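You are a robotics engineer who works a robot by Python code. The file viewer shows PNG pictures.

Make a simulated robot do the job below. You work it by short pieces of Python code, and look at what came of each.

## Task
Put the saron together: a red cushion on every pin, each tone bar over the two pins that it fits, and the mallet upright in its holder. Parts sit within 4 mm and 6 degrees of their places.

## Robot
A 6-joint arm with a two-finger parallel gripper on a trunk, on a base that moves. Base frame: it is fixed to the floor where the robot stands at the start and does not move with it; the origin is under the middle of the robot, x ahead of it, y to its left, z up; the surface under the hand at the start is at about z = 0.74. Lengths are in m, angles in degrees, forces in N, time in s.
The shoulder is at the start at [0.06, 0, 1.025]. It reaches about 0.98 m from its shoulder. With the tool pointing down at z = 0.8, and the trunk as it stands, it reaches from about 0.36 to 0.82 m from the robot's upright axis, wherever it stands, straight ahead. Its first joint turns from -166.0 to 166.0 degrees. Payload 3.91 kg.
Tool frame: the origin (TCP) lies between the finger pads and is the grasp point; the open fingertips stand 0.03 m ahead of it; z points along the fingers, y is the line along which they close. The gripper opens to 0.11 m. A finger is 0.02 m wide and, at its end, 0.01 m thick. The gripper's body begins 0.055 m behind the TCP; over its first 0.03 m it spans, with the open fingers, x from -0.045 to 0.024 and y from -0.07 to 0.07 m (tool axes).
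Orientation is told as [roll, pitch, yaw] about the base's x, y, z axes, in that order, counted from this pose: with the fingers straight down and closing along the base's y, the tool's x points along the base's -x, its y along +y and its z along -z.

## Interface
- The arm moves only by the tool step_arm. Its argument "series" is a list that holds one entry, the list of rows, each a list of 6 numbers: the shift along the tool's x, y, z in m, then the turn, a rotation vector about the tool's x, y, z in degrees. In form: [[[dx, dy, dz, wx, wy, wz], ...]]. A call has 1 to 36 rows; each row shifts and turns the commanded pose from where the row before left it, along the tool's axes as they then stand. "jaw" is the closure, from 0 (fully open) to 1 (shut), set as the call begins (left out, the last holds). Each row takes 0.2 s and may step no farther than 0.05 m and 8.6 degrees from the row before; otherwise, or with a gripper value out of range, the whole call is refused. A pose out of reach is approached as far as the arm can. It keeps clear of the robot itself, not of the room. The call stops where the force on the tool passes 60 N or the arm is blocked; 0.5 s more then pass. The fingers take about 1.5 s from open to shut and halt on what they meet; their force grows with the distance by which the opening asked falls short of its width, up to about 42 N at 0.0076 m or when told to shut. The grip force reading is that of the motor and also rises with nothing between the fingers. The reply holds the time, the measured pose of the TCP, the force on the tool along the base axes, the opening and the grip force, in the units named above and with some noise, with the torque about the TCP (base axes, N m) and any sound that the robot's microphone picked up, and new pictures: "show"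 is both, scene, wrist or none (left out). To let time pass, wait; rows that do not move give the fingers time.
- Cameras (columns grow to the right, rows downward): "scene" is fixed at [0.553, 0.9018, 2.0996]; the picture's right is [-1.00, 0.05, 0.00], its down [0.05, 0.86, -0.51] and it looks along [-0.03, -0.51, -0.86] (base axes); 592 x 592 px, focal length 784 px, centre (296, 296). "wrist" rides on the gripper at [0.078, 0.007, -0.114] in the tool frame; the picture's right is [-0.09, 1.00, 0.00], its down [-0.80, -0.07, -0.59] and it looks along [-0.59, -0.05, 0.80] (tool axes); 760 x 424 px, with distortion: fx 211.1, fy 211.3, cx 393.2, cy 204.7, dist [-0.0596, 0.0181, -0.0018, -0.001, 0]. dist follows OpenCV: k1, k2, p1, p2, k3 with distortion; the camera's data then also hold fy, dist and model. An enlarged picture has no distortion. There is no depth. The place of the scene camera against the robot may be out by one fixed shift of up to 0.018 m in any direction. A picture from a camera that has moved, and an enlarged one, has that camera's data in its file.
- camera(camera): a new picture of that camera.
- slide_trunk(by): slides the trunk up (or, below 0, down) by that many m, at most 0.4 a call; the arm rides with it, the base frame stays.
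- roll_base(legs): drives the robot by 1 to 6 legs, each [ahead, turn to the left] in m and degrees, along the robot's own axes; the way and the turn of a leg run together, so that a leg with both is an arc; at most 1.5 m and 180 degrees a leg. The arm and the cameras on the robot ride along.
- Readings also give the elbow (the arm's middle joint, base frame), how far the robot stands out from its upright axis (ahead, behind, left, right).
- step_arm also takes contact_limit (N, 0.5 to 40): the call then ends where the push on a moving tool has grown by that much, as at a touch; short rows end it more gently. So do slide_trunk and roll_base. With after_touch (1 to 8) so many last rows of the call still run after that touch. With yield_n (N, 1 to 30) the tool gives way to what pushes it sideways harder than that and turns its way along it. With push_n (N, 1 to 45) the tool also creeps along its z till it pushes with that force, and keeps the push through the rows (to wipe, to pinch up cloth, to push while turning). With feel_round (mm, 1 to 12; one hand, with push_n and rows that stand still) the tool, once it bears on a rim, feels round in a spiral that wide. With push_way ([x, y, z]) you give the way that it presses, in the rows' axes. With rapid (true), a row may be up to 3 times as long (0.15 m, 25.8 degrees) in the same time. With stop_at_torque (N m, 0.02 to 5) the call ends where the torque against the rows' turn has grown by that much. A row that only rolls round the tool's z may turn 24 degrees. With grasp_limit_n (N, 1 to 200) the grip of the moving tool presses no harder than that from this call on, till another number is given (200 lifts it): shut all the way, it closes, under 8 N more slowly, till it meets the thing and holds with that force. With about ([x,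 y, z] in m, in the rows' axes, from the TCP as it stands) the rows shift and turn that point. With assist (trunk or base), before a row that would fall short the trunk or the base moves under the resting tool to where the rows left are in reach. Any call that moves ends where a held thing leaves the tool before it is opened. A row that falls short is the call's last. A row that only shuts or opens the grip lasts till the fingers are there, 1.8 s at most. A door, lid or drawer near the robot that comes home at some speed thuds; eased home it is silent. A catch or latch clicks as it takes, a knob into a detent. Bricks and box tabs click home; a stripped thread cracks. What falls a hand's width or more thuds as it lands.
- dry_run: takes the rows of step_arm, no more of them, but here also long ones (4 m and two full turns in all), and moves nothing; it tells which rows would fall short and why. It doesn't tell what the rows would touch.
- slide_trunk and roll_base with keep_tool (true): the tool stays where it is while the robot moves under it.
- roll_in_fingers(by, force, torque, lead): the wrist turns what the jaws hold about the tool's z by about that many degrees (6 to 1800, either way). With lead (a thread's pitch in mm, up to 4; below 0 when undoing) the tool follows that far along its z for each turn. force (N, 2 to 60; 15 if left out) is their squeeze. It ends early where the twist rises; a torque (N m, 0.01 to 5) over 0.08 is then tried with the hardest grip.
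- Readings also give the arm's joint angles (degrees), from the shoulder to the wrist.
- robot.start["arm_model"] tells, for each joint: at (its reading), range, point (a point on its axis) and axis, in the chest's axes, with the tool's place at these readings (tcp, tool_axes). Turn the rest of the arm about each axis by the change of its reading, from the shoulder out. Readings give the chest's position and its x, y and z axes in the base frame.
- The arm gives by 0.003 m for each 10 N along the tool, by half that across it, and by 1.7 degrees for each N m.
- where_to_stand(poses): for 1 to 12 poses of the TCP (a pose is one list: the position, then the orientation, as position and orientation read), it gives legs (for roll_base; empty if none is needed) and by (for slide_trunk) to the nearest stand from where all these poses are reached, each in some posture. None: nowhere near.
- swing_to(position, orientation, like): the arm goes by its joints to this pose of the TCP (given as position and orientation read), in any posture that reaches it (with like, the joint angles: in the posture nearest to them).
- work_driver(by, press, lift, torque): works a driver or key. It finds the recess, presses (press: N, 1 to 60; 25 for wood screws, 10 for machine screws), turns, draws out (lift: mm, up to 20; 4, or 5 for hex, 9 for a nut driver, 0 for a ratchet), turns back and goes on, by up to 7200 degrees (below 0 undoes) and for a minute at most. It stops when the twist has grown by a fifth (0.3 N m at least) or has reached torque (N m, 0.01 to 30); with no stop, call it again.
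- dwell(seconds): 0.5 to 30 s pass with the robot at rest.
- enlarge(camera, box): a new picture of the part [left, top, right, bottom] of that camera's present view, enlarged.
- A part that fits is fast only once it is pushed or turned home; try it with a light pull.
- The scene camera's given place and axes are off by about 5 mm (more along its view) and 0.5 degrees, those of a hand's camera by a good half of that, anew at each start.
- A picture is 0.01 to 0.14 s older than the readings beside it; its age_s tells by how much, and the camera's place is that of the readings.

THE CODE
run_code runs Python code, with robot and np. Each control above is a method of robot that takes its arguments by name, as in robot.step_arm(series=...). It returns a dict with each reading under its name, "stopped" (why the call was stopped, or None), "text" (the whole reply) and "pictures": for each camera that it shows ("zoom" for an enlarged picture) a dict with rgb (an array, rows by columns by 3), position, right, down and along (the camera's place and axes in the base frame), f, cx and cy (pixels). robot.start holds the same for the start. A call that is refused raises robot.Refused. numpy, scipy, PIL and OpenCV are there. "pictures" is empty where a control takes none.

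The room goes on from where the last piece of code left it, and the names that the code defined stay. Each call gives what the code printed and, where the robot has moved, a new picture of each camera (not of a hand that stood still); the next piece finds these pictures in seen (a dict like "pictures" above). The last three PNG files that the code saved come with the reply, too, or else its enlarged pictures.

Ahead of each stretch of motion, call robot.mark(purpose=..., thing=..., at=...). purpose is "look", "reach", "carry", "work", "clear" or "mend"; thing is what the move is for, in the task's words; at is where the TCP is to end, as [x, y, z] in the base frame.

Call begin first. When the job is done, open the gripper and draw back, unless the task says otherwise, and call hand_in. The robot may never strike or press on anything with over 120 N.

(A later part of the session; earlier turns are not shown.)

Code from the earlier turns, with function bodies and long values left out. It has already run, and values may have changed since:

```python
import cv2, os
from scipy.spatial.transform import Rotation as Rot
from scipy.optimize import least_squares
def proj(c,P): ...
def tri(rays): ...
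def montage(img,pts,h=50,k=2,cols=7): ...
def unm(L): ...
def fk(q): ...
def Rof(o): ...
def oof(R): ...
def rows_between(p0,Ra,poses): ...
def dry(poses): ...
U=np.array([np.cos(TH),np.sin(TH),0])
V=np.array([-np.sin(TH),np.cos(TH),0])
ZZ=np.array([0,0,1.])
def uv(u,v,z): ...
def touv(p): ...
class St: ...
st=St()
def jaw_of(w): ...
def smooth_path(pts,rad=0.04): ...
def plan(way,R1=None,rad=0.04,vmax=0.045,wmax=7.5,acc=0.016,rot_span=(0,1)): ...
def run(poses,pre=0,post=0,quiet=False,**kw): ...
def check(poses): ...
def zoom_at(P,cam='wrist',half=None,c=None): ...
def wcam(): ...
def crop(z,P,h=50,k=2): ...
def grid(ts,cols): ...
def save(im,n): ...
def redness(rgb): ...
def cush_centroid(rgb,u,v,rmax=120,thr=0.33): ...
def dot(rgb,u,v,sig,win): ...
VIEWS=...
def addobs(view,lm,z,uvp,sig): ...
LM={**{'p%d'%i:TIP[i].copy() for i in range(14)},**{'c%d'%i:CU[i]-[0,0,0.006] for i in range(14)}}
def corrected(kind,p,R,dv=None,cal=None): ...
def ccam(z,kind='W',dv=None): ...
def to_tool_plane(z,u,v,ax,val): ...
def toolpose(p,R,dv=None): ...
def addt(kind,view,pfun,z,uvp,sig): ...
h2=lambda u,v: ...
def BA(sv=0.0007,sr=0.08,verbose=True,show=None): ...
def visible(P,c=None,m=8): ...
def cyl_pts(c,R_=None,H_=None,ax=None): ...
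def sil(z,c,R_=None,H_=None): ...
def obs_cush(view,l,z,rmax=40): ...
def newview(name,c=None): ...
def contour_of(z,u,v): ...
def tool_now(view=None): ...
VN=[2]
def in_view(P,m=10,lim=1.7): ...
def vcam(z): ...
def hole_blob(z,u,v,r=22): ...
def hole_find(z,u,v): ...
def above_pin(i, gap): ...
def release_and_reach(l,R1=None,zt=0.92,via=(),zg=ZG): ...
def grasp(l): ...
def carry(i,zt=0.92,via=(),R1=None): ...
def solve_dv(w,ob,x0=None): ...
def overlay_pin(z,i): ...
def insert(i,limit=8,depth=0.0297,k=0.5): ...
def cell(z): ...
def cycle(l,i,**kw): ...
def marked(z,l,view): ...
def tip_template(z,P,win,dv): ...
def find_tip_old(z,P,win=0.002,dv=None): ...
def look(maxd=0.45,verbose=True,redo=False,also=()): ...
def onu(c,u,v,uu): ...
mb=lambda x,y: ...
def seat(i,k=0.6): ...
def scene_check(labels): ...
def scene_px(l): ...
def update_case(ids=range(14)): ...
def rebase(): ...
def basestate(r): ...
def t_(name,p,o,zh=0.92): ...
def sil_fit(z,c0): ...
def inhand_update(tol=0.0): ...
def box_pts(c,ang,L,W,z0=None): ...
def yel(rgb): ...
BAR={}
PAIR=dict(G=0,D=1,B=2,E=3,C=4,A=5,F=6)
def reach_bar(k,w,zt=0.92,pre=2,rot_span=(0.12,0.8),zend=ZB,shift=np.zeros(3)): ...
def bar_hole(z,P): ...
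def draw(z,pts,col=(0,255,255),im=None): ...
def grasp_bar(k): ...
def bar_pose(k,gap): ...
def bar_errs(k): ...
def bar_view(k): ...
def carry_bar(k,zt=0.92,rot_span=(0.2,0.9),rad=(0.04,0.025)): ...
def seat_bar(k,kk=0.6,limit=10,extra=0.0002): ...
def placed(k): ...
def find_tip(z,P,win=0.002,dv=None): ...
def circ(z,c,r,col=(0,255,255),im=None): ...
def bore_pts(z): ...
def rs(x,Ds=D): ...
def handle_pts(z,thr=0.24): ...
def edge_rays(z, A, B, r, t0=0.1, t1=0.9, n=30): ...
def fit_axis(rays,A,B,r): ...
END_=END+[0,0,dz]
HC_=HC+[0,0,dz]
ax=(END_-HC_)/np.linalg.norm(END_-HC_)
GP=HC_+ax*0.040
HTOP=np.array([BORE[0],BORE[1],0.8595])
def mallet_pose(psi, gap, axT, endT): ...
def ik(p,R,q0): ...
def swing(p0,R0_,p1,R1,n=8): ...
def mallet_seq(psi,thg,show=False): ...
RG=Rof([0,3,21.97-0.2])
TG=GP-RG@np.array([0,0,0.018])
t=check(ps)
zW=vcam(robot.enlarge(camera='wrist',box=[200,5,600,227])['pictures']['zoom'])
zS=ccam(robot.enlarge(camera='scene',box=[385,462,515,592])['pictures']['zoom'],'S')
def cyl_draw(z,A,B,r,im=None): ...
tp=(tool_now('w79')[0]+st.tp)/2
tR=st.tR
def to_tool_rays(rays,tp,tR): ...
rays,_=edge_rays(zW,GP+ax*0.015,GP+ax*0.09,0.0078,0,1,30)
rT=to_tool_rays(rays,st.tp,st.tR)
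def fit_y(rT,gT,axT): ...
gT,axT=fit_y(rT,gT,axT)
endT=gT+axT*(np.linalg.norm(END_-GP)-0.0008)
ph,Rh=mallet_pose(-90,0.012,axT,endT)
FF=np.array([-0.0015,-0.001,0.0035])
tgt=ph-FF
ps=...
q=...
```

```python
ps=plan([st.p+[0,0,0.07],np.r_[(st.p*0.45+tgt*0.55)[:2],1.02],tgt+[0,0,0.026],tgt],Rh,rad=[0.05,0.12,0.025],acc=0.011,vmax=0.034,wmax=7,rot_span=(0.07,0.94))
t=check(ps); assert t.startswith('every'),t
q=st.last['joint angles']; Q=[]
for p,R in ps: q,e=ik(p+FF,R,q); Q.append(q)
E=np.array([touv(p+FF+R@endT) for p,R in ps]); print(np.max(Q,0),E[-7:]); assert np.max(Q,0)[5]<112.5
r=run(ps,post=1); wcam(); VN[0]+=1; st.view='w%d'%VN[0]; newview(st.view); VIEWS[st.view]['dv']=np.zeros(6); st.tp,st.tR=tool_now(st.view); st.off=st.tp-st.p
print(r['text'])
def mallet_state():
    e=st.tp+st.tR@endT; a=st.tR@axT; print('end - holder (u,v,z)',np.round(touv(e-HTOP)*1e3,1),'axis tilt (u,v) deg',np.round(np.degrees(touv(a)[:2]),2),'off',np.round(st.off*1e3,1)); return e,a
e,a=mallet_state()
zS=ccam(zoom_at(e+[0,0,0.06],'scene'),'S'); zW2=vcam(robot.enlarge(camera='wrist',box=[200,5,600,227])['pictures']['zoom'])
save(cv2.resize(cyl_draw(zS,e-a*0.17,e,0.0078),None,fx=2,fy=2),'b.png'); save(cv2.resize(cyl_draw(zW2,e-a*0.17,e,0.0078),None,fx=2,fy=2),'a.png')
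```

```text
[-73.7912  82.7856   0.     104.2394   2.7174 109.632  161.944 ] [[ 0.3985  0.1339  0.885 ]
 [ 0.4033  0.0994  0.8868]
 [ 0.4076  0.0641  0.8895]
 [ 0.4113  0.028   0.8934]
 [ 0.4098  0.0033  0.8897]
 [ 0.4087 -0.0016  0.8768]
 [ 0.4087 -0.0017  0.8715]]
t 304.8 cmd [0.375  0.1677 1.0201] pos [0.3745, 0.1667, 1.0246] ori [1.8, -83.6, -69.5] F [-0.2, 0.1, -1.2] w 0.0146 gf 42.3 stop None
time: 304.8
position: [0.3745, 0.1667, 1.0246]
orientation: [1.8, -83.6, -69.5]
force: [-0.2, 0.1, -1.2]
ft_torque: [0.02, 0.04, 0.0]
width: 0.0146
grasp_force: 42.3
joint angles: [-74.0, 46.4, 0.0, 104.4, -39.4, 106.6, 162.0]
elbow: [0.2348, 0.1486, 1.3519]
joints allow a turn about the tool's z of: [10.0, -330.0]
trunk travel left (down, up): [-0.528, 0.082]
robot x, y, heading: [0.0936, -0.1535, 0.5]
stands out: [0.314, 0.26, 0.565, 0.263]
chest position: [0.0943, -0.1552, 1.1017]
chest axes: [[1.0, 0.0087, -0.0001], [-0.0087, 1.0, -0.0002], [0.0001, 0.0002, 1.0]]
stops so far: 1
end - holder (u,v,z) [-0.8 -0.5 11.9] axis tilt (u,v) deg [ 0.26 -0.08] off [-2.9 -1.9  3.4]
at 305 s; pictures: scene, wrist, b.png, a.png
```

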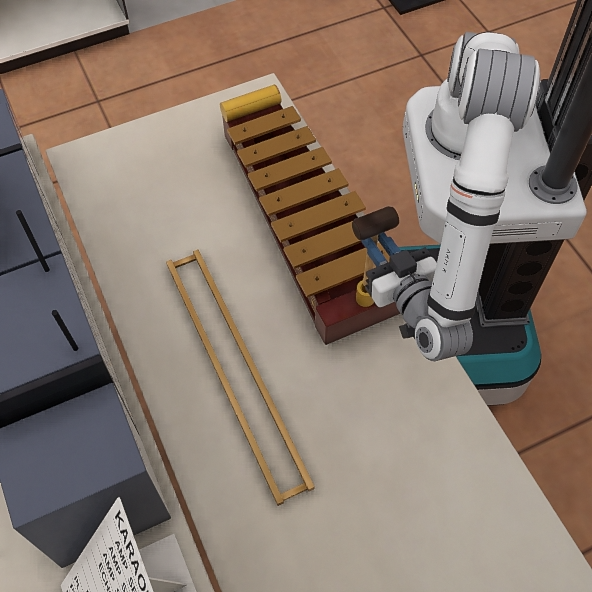

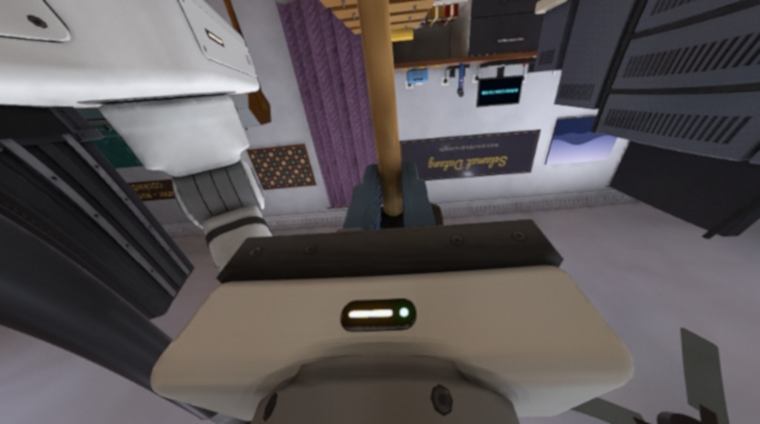

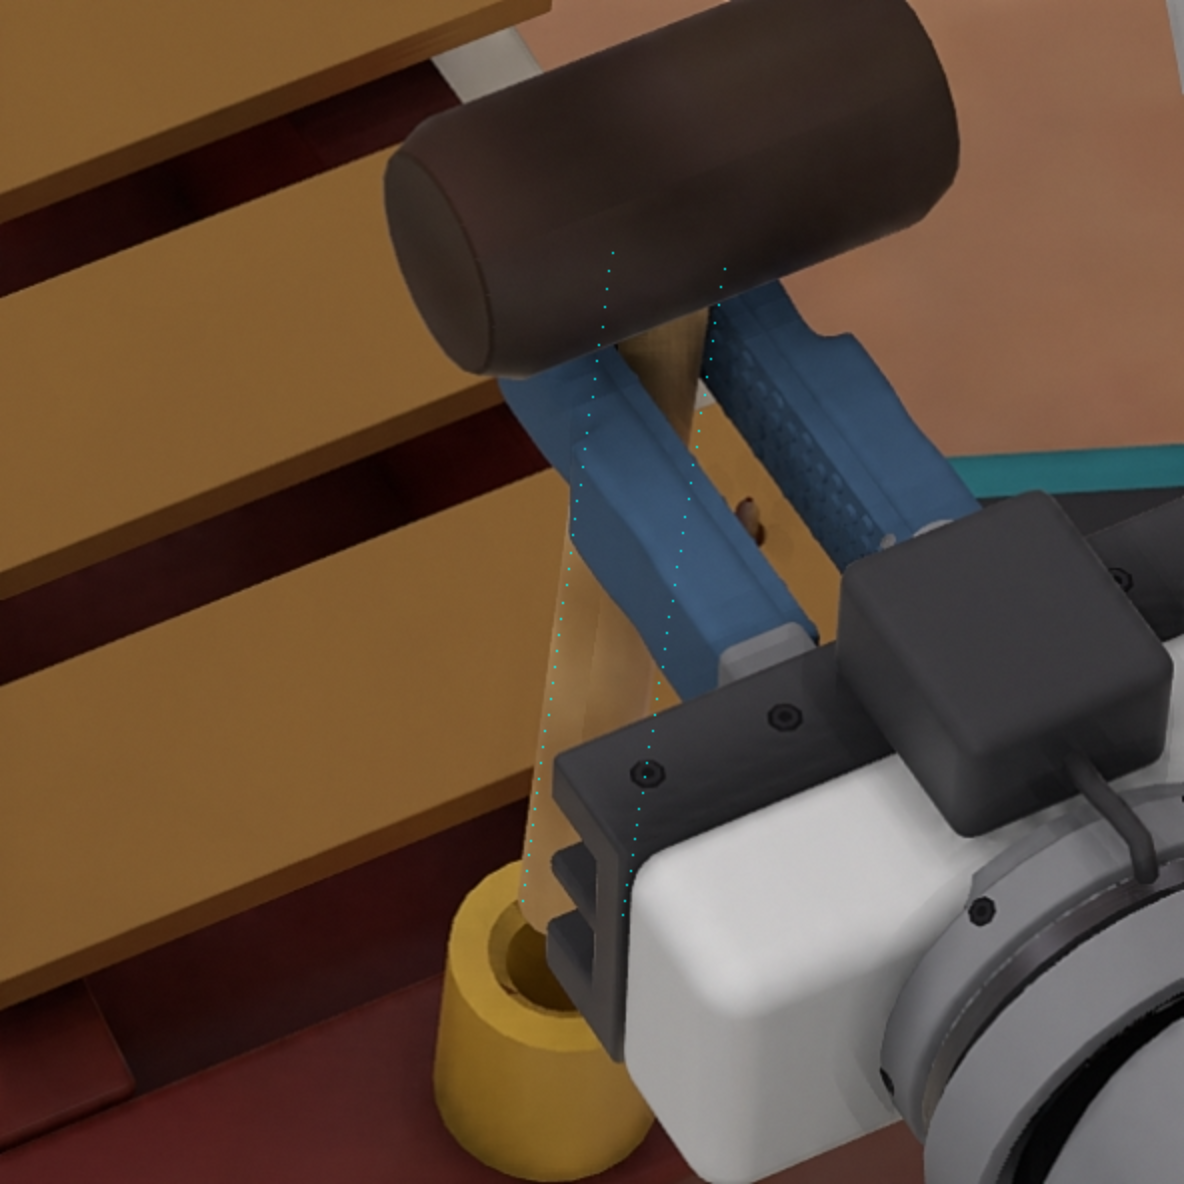

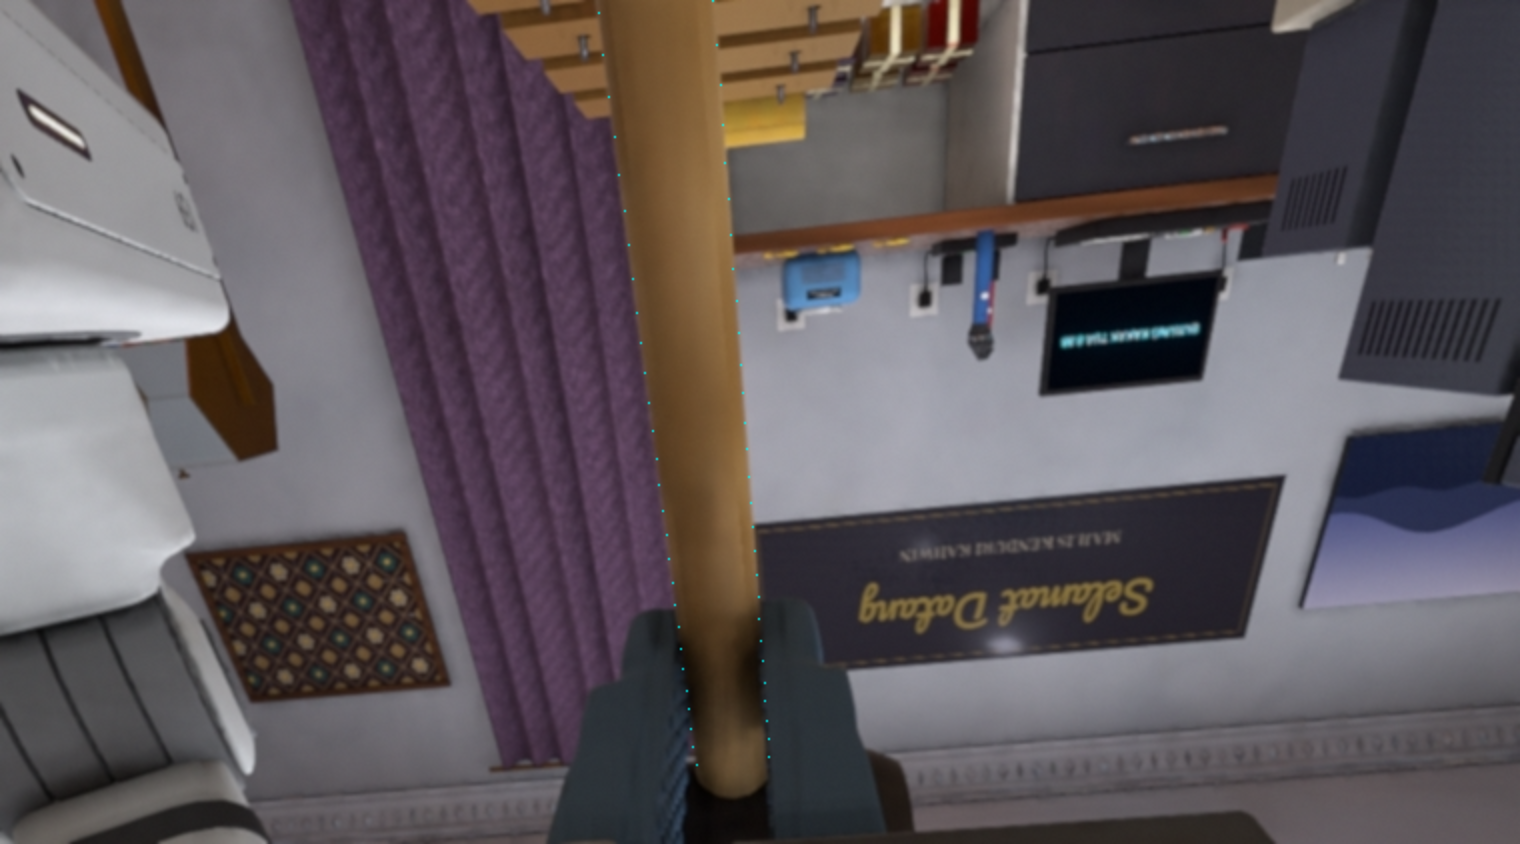

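```python
d=touv(e-HTOP); corr=U*0.0001+V*0.0006
Rc=Rot.from_rotvec(V*np.radians(0.2)).as_matrix(); R1=Rc@st.R; print(np.degrees(touv(Rc@a)[:2]))
p1=st.p+corr+(st.R@endT-R1@endT)
depths=list(np.linspace(-0.008,0.033,10))+list(np.arange(0.0345,0.0505,0.0012))
ps=[(p1-ZZ*(d[2]+dd),R1) for dd in depths]; print(len(ps),check(ps))
p_before=st.p.copy()
r=run(ps,contact_limit=5)
def nolm():
    wcam(); VN[0]+=1; st.view='w%d'%VN[0]; newview(st.view); VIEWS[st.view]['dv']=np.zeros(6); st.tp,st.tR=tool_now(st.view); st.off=st.tp-st.p
nolm(); e,a=mallet_state()
zS=ccam(zoom_at(e+[0,0,0.08],'scene'),'S'); save(cv2.resize(cyl_draw(zS,e-a*0.17,e,0.0078),None,fx=2,fy=2),'b.png')
```

```text
[ 0.0555 -0.0754]
24 every row is in reach
t 309.1 cmd [0.3753 0.1685 0.9581] pos [0.3738, 0.1666, 0.97] ori [1.4, -83.6, -69.1] F [0.5, -0.7, 1.7] w 0.0146 gf 41.9 stop stopped in row 19: the force on the tool changed by as much as was asked; the commanded pose now lies on the row's line, as far along as the tool got
time: 309.1
position: [0.3738, 0.1666, 0.97]
orientation: [1.4, -83.6, -69.1]
force: [0.5, -0.7, 1.7]
ft_torque: [-0.05, 0.05, 0.0]
width: 0.0146
grasp_force: 41.9
joint angles: [-73.9, 52.8, 0.0, 102.5, -38.7, 103.0, 164.9]
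elbow: [0.246, 0.172, 1.3161]
joints allow a turn about the tool's z of: [0.0, -330.0]
trunk travel left (down, up): [-0.528, 0.082]
robot x, y, heading: [0.0936, -0.1535, 0.5]
stands out: [0.315, 0.26, 0.566, 0.263]
chest position: [0.0942, -0.1553, 1.1016]
chest axes: [[1.0, 0.0087, 0.0], [-0.0087, 1.0, 0.0], [0.0, 0.0, 1.0]]
stops so far: 1
stopped in row 19: the force on the tool changed by as much as was asked; the commanded pose now lies on the row's line, as far along as the tool got
end - holder (u,v,z) [  0.6   1.1 -42. ] axis tilt (u,v) deg [ 0.21 -0.08] off [-2.5 -0.6 11.5]
at 309 s; pictures: scene, wrist, b.png
```

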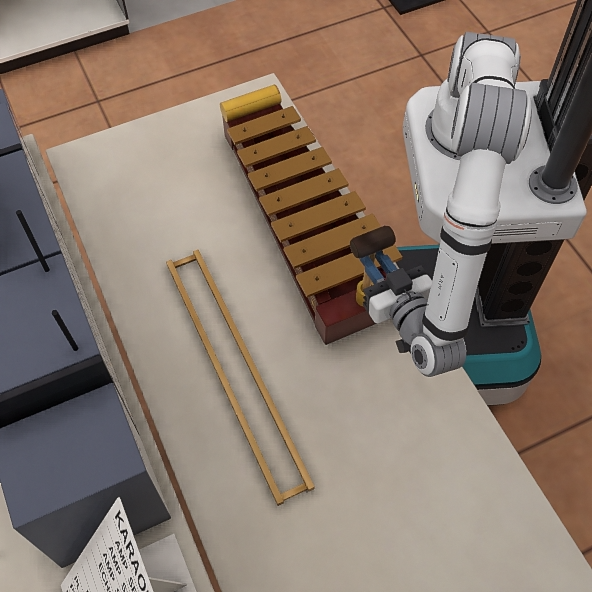

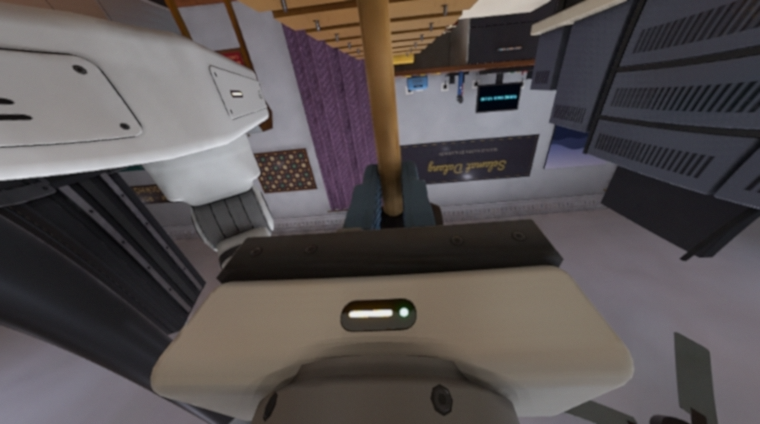

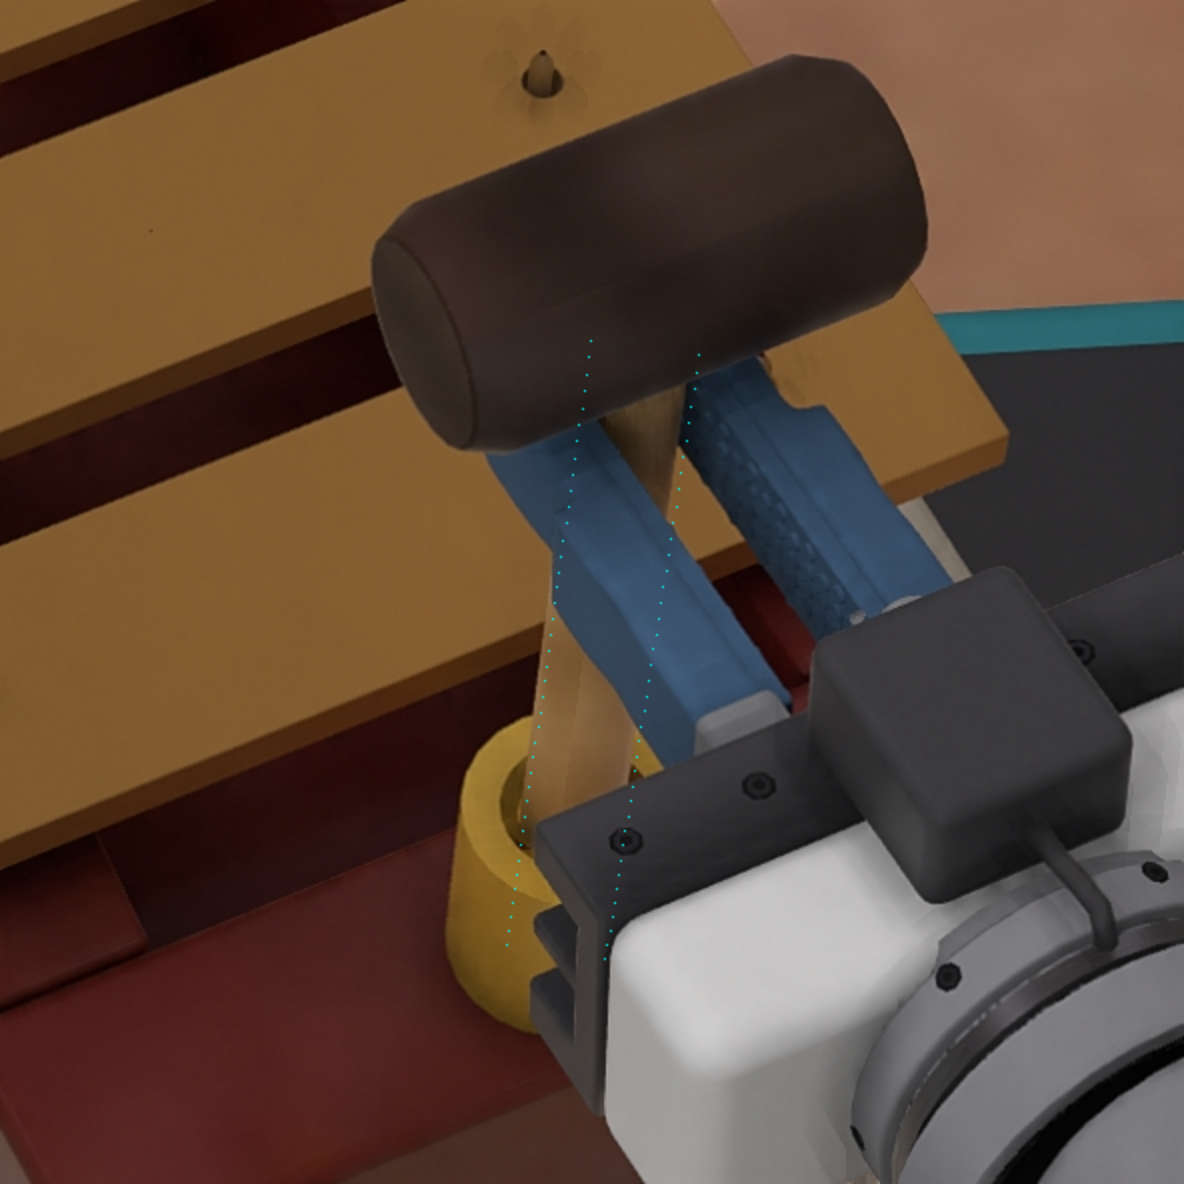

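```python
st.p=st.tp.copy()-FF*0; st.R=st.tR.copy()
R2=Rot.from_rotvec(U*np.radians(15)).as_matrix()@st.R; print(touv(R2[:,2]))
end=st.p+V*0.13+ZZ*0.025
robot.mark(purpose='clear',thing='mallet',at=list(map(float,end)))
ps=plan([st.p+V*0.06,end],R2,rad=0.02,acc=0.009,vmax=0.03,rot_span=(0.35,1)); t=check(ps); print(t); assert t.startswith('every')
r=run(ps,pre=4,jaw=jaw_of(0.07)); print(r['text'])
nolm()
zS=ccam(zoom_at(HTOP+[0,0,0.06],'scene'),'S'); e0=HTOP-[0,0,0.042]
save(cv2.resize(cyl_draw(zS,e0+[0,0,0.17],e0,0.0078),None,fx=2,fy=2),'b.png')
zW3=vcam(robot.enlarge(camera='wrist',box=[200,0,600,222])['pictures']['zoom']); save(cv2.resize(cyl_draw(zW3,e0+[0,0,0.17],e0,0.0078),None,fx=2,fy=2),'a.png')
```

```text
[ 0.009  -0.9309 -0.3652]
every row is in reach
t 312.8 cmd [0.3246 0.2886 0.9946] pos [0.3263, 0.2884, 0.9969] ori [0.5, -68.5, -68.5] F [-0.4, -0.6, -0.6] w 0.0702 gf 0.0 stop None
time: 312.8
position: [0.3263, 0.2884, 0.9969]
orientation: [0.5, -68.5, -68.5]
force: [-0.4, -0.6, -0.6]
ft_torque: [0.0, 0.03, -0.01]
width: 0.0702
grasp_force: 0.0
joint angles: [-80.3, 53.5, 0.0, 82.4, -30.4, 106.9, 158.0]
elbow: [0.2065, 0.1845, 1.3104]
joints allow a turn about the tool's z of: [10.0, -330.0]
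trunk travel left (down, up): [-0.528, 0.082]
robot x, y, heading: [0.0936, -0.1535, 0.5]
stands out: [0.29, 0.26, 0.679, 0.263]
chest position: [0.0942, -0.1553, 1.1017]
chest axes: [[1.0, 0.0087, 0.0001], [-0.0087, 1.0, -0.0001], [-0.0001, 0.0001, 1.0]]
stops so far: 1
at 313 s; pictures: scene, wrist, b.png, a.png
```

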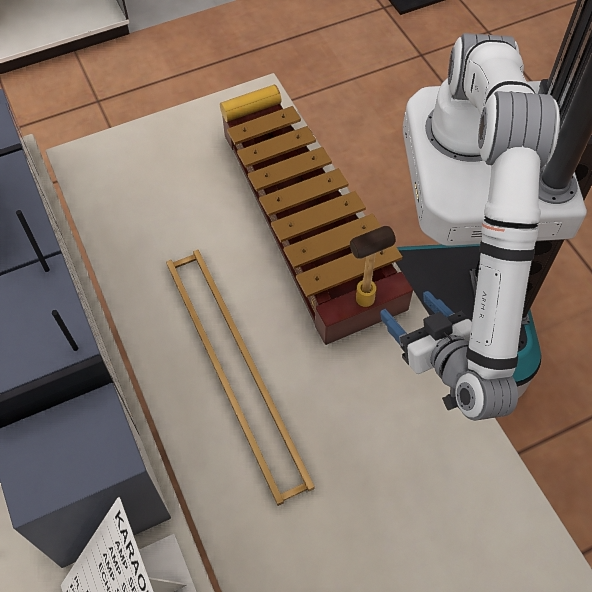

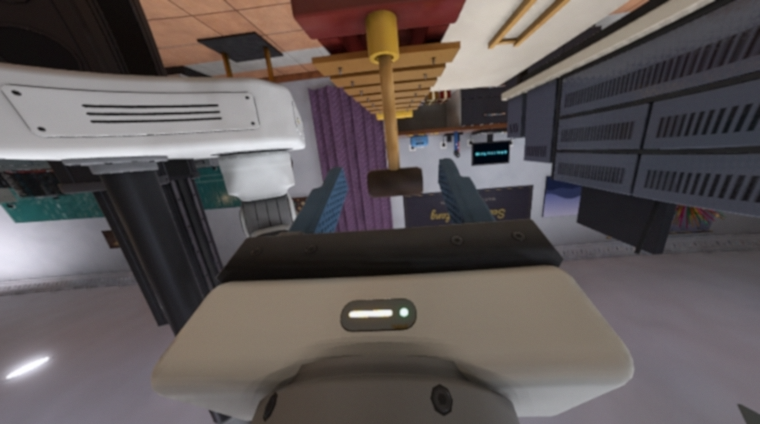

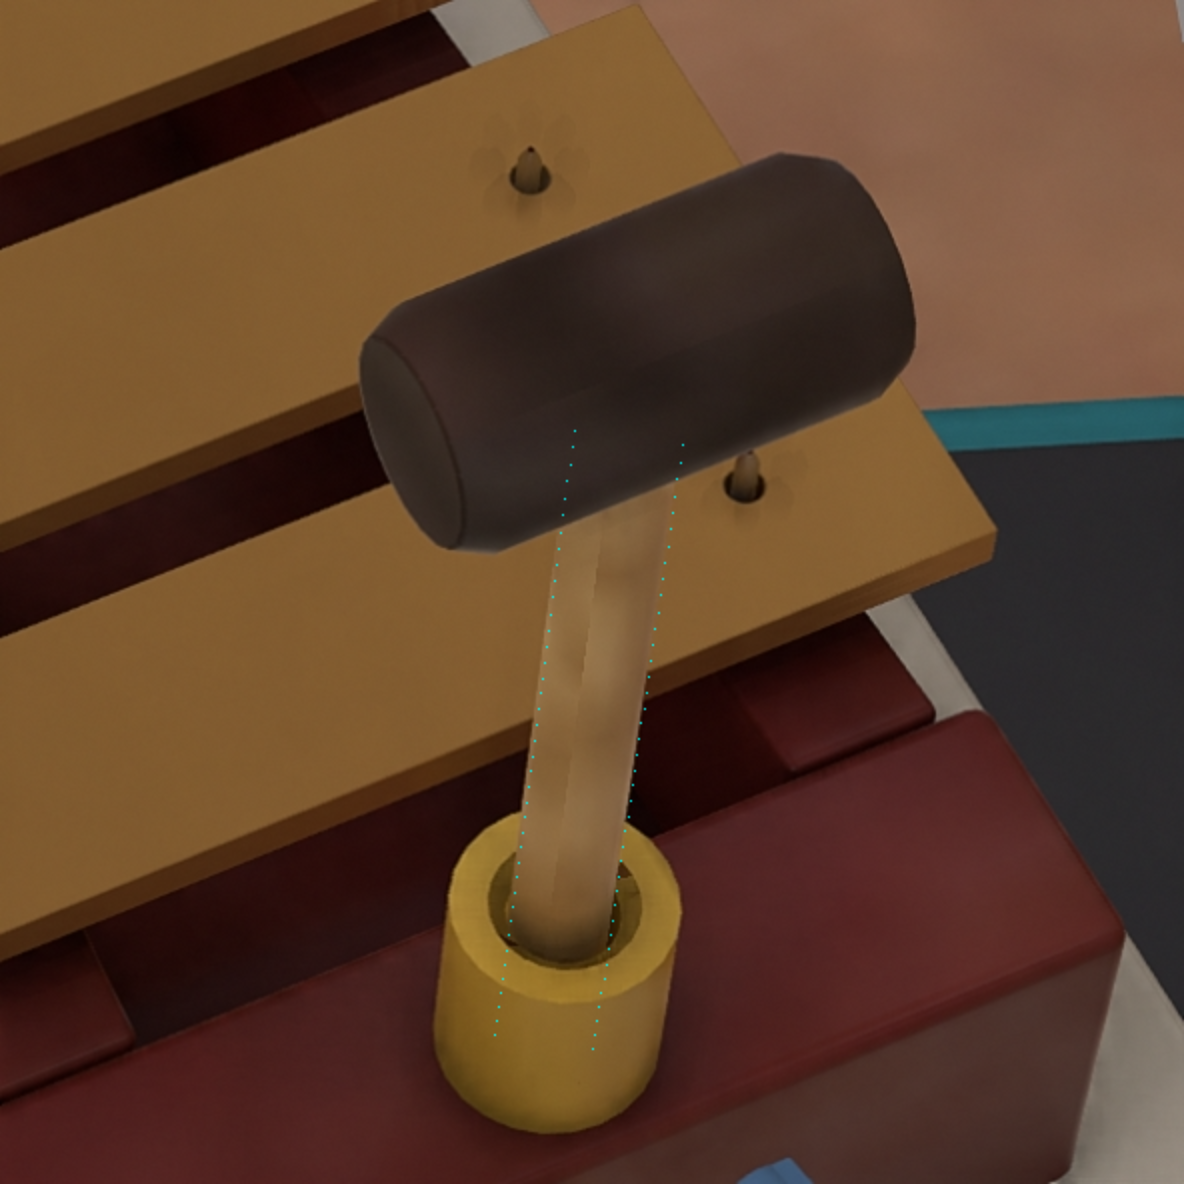

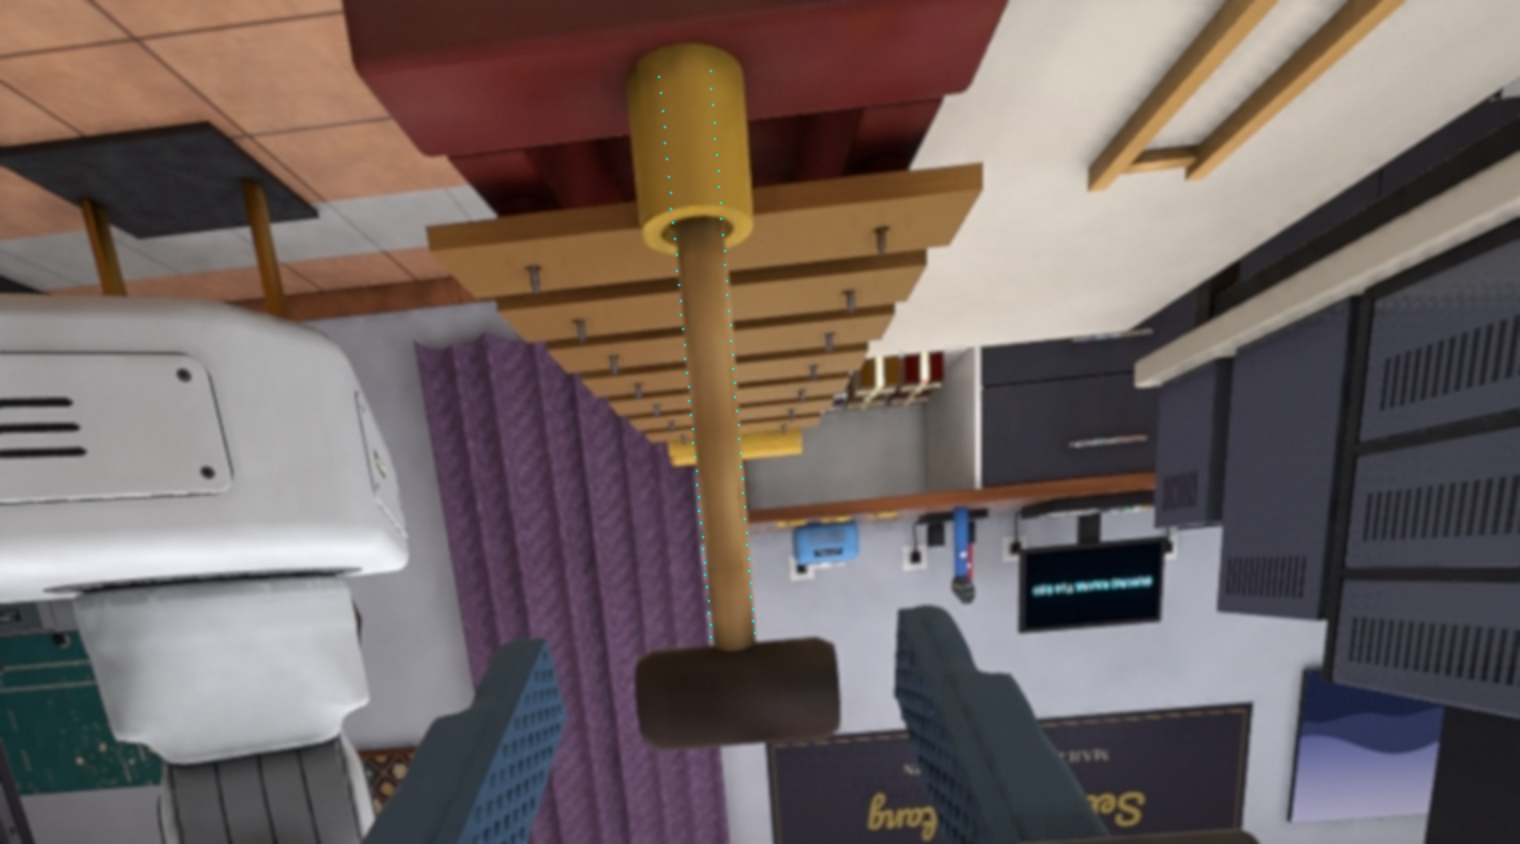

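```python
update_case(range(13))
ims=[]
for ks in (('G','D','B'),('E','C','A','F')):
    cen=np.mean([(LM['p%d'%PAIR[k]]+LM['p%d'%(PAIR[k]+7)])/2 for k in ks],0)
    z=ccam(zoom_at(cen-[0,0,0.01],'scene',half=62 if len(ks)==3 else 75),'S'); im=z['rgb'].copy()
    for k in ks:
        Pf,Pn=LM['p%d'%PAIR[k]],LM['p%d'%(PAIR[k]+7)]; dd=Pf-Pn; B_=box_pts((Pf+Pn)/2,np.arctan2(dd[1],dd[0]),BAR[k]['L'],BAR[k]['W'],0.8315)[1::2]
        for i,j in ((0,1),(1,3),(3,2),(2,0)): im=draw(z,np.linspace(B_[i],B_[j],int(np.linalg.norm(B_[i]-B_[j])/0.003)),im=im)
    ims.append(cv2.resize(im,None,fx=2,fy=2))
save(ims[0],'a.png'); save(ims[1],'b.png')
```

```text
case shift [1.2145 0.4232] 0.23019001141772735 res [0.1 0.2 0.1 0.1 0.1 0.1 0.1 0.4 0.1 0.2 0.2 0.1 0.1]
at 313 s; pictures: a.png, b.png
```

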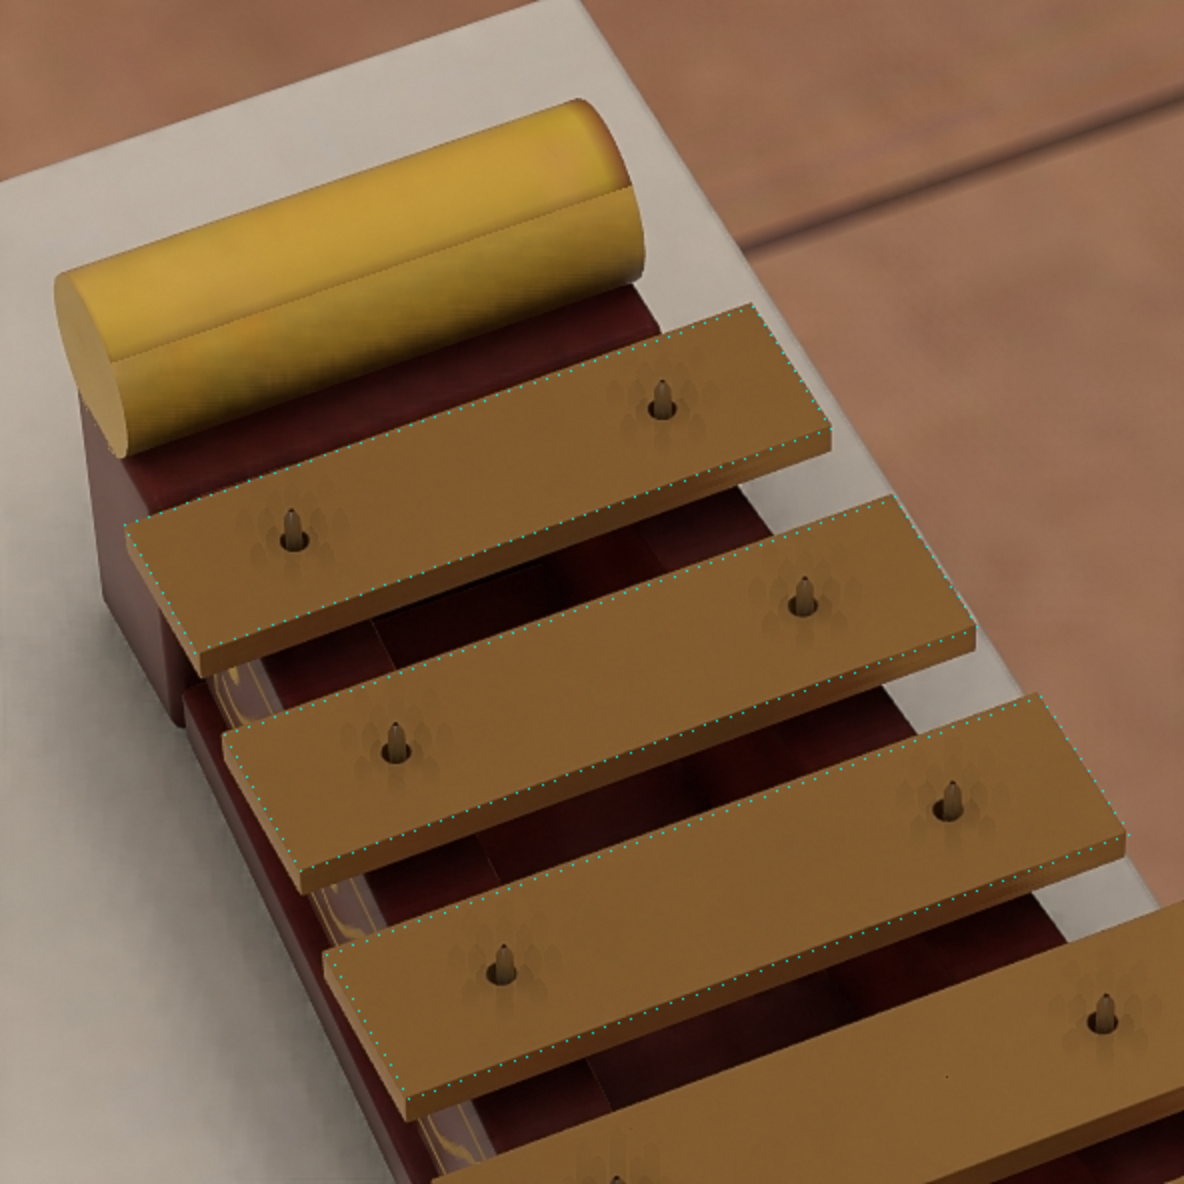

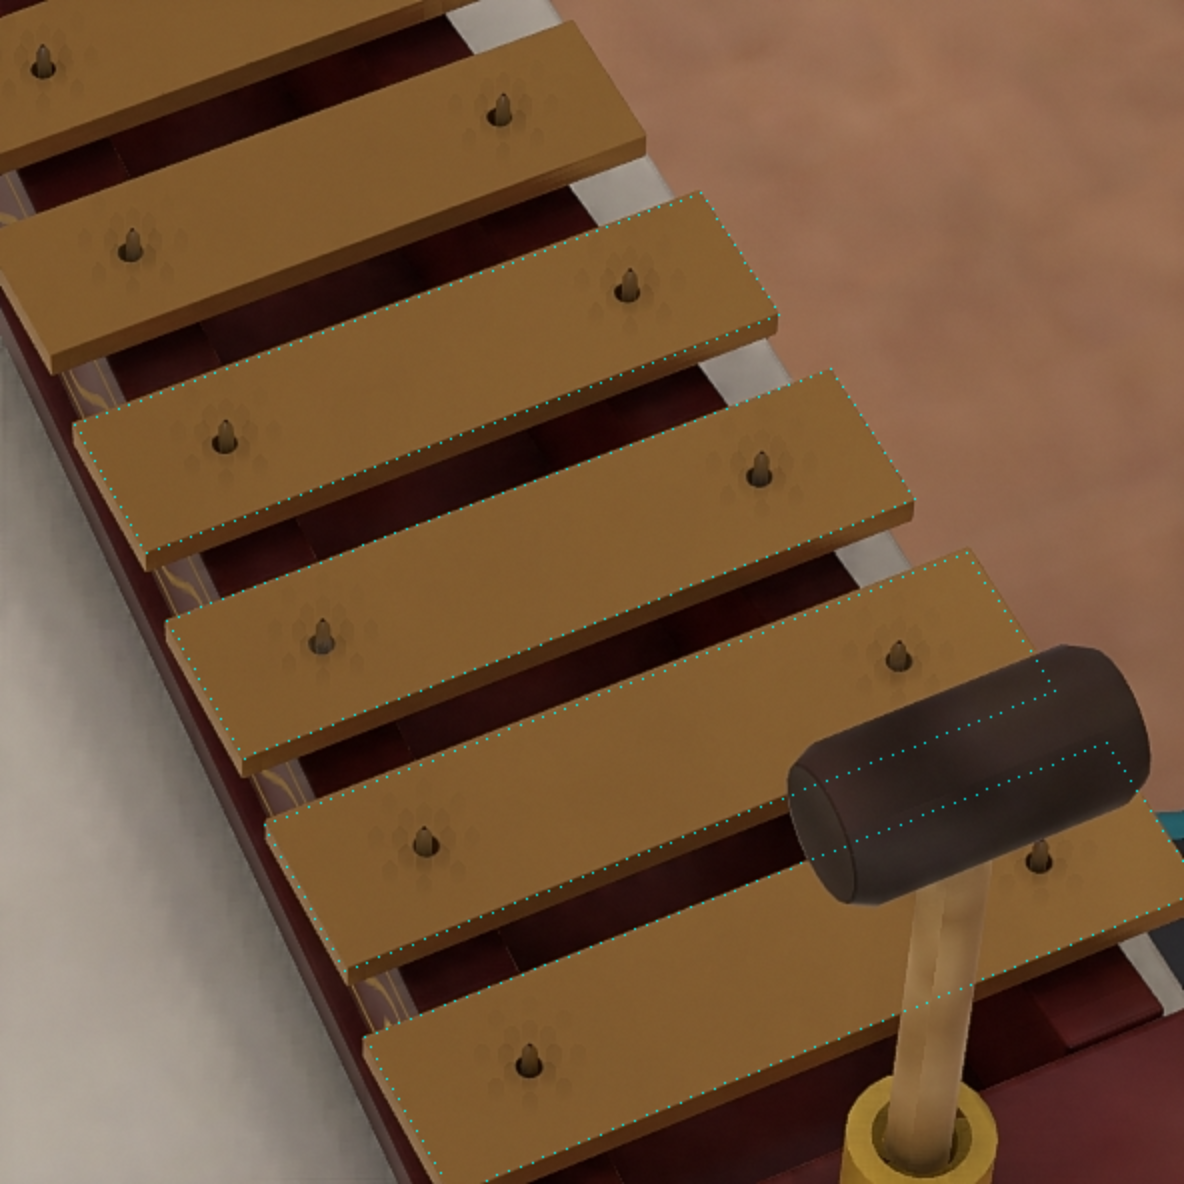

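Request:
hand_in()

```text
Handed in.
```

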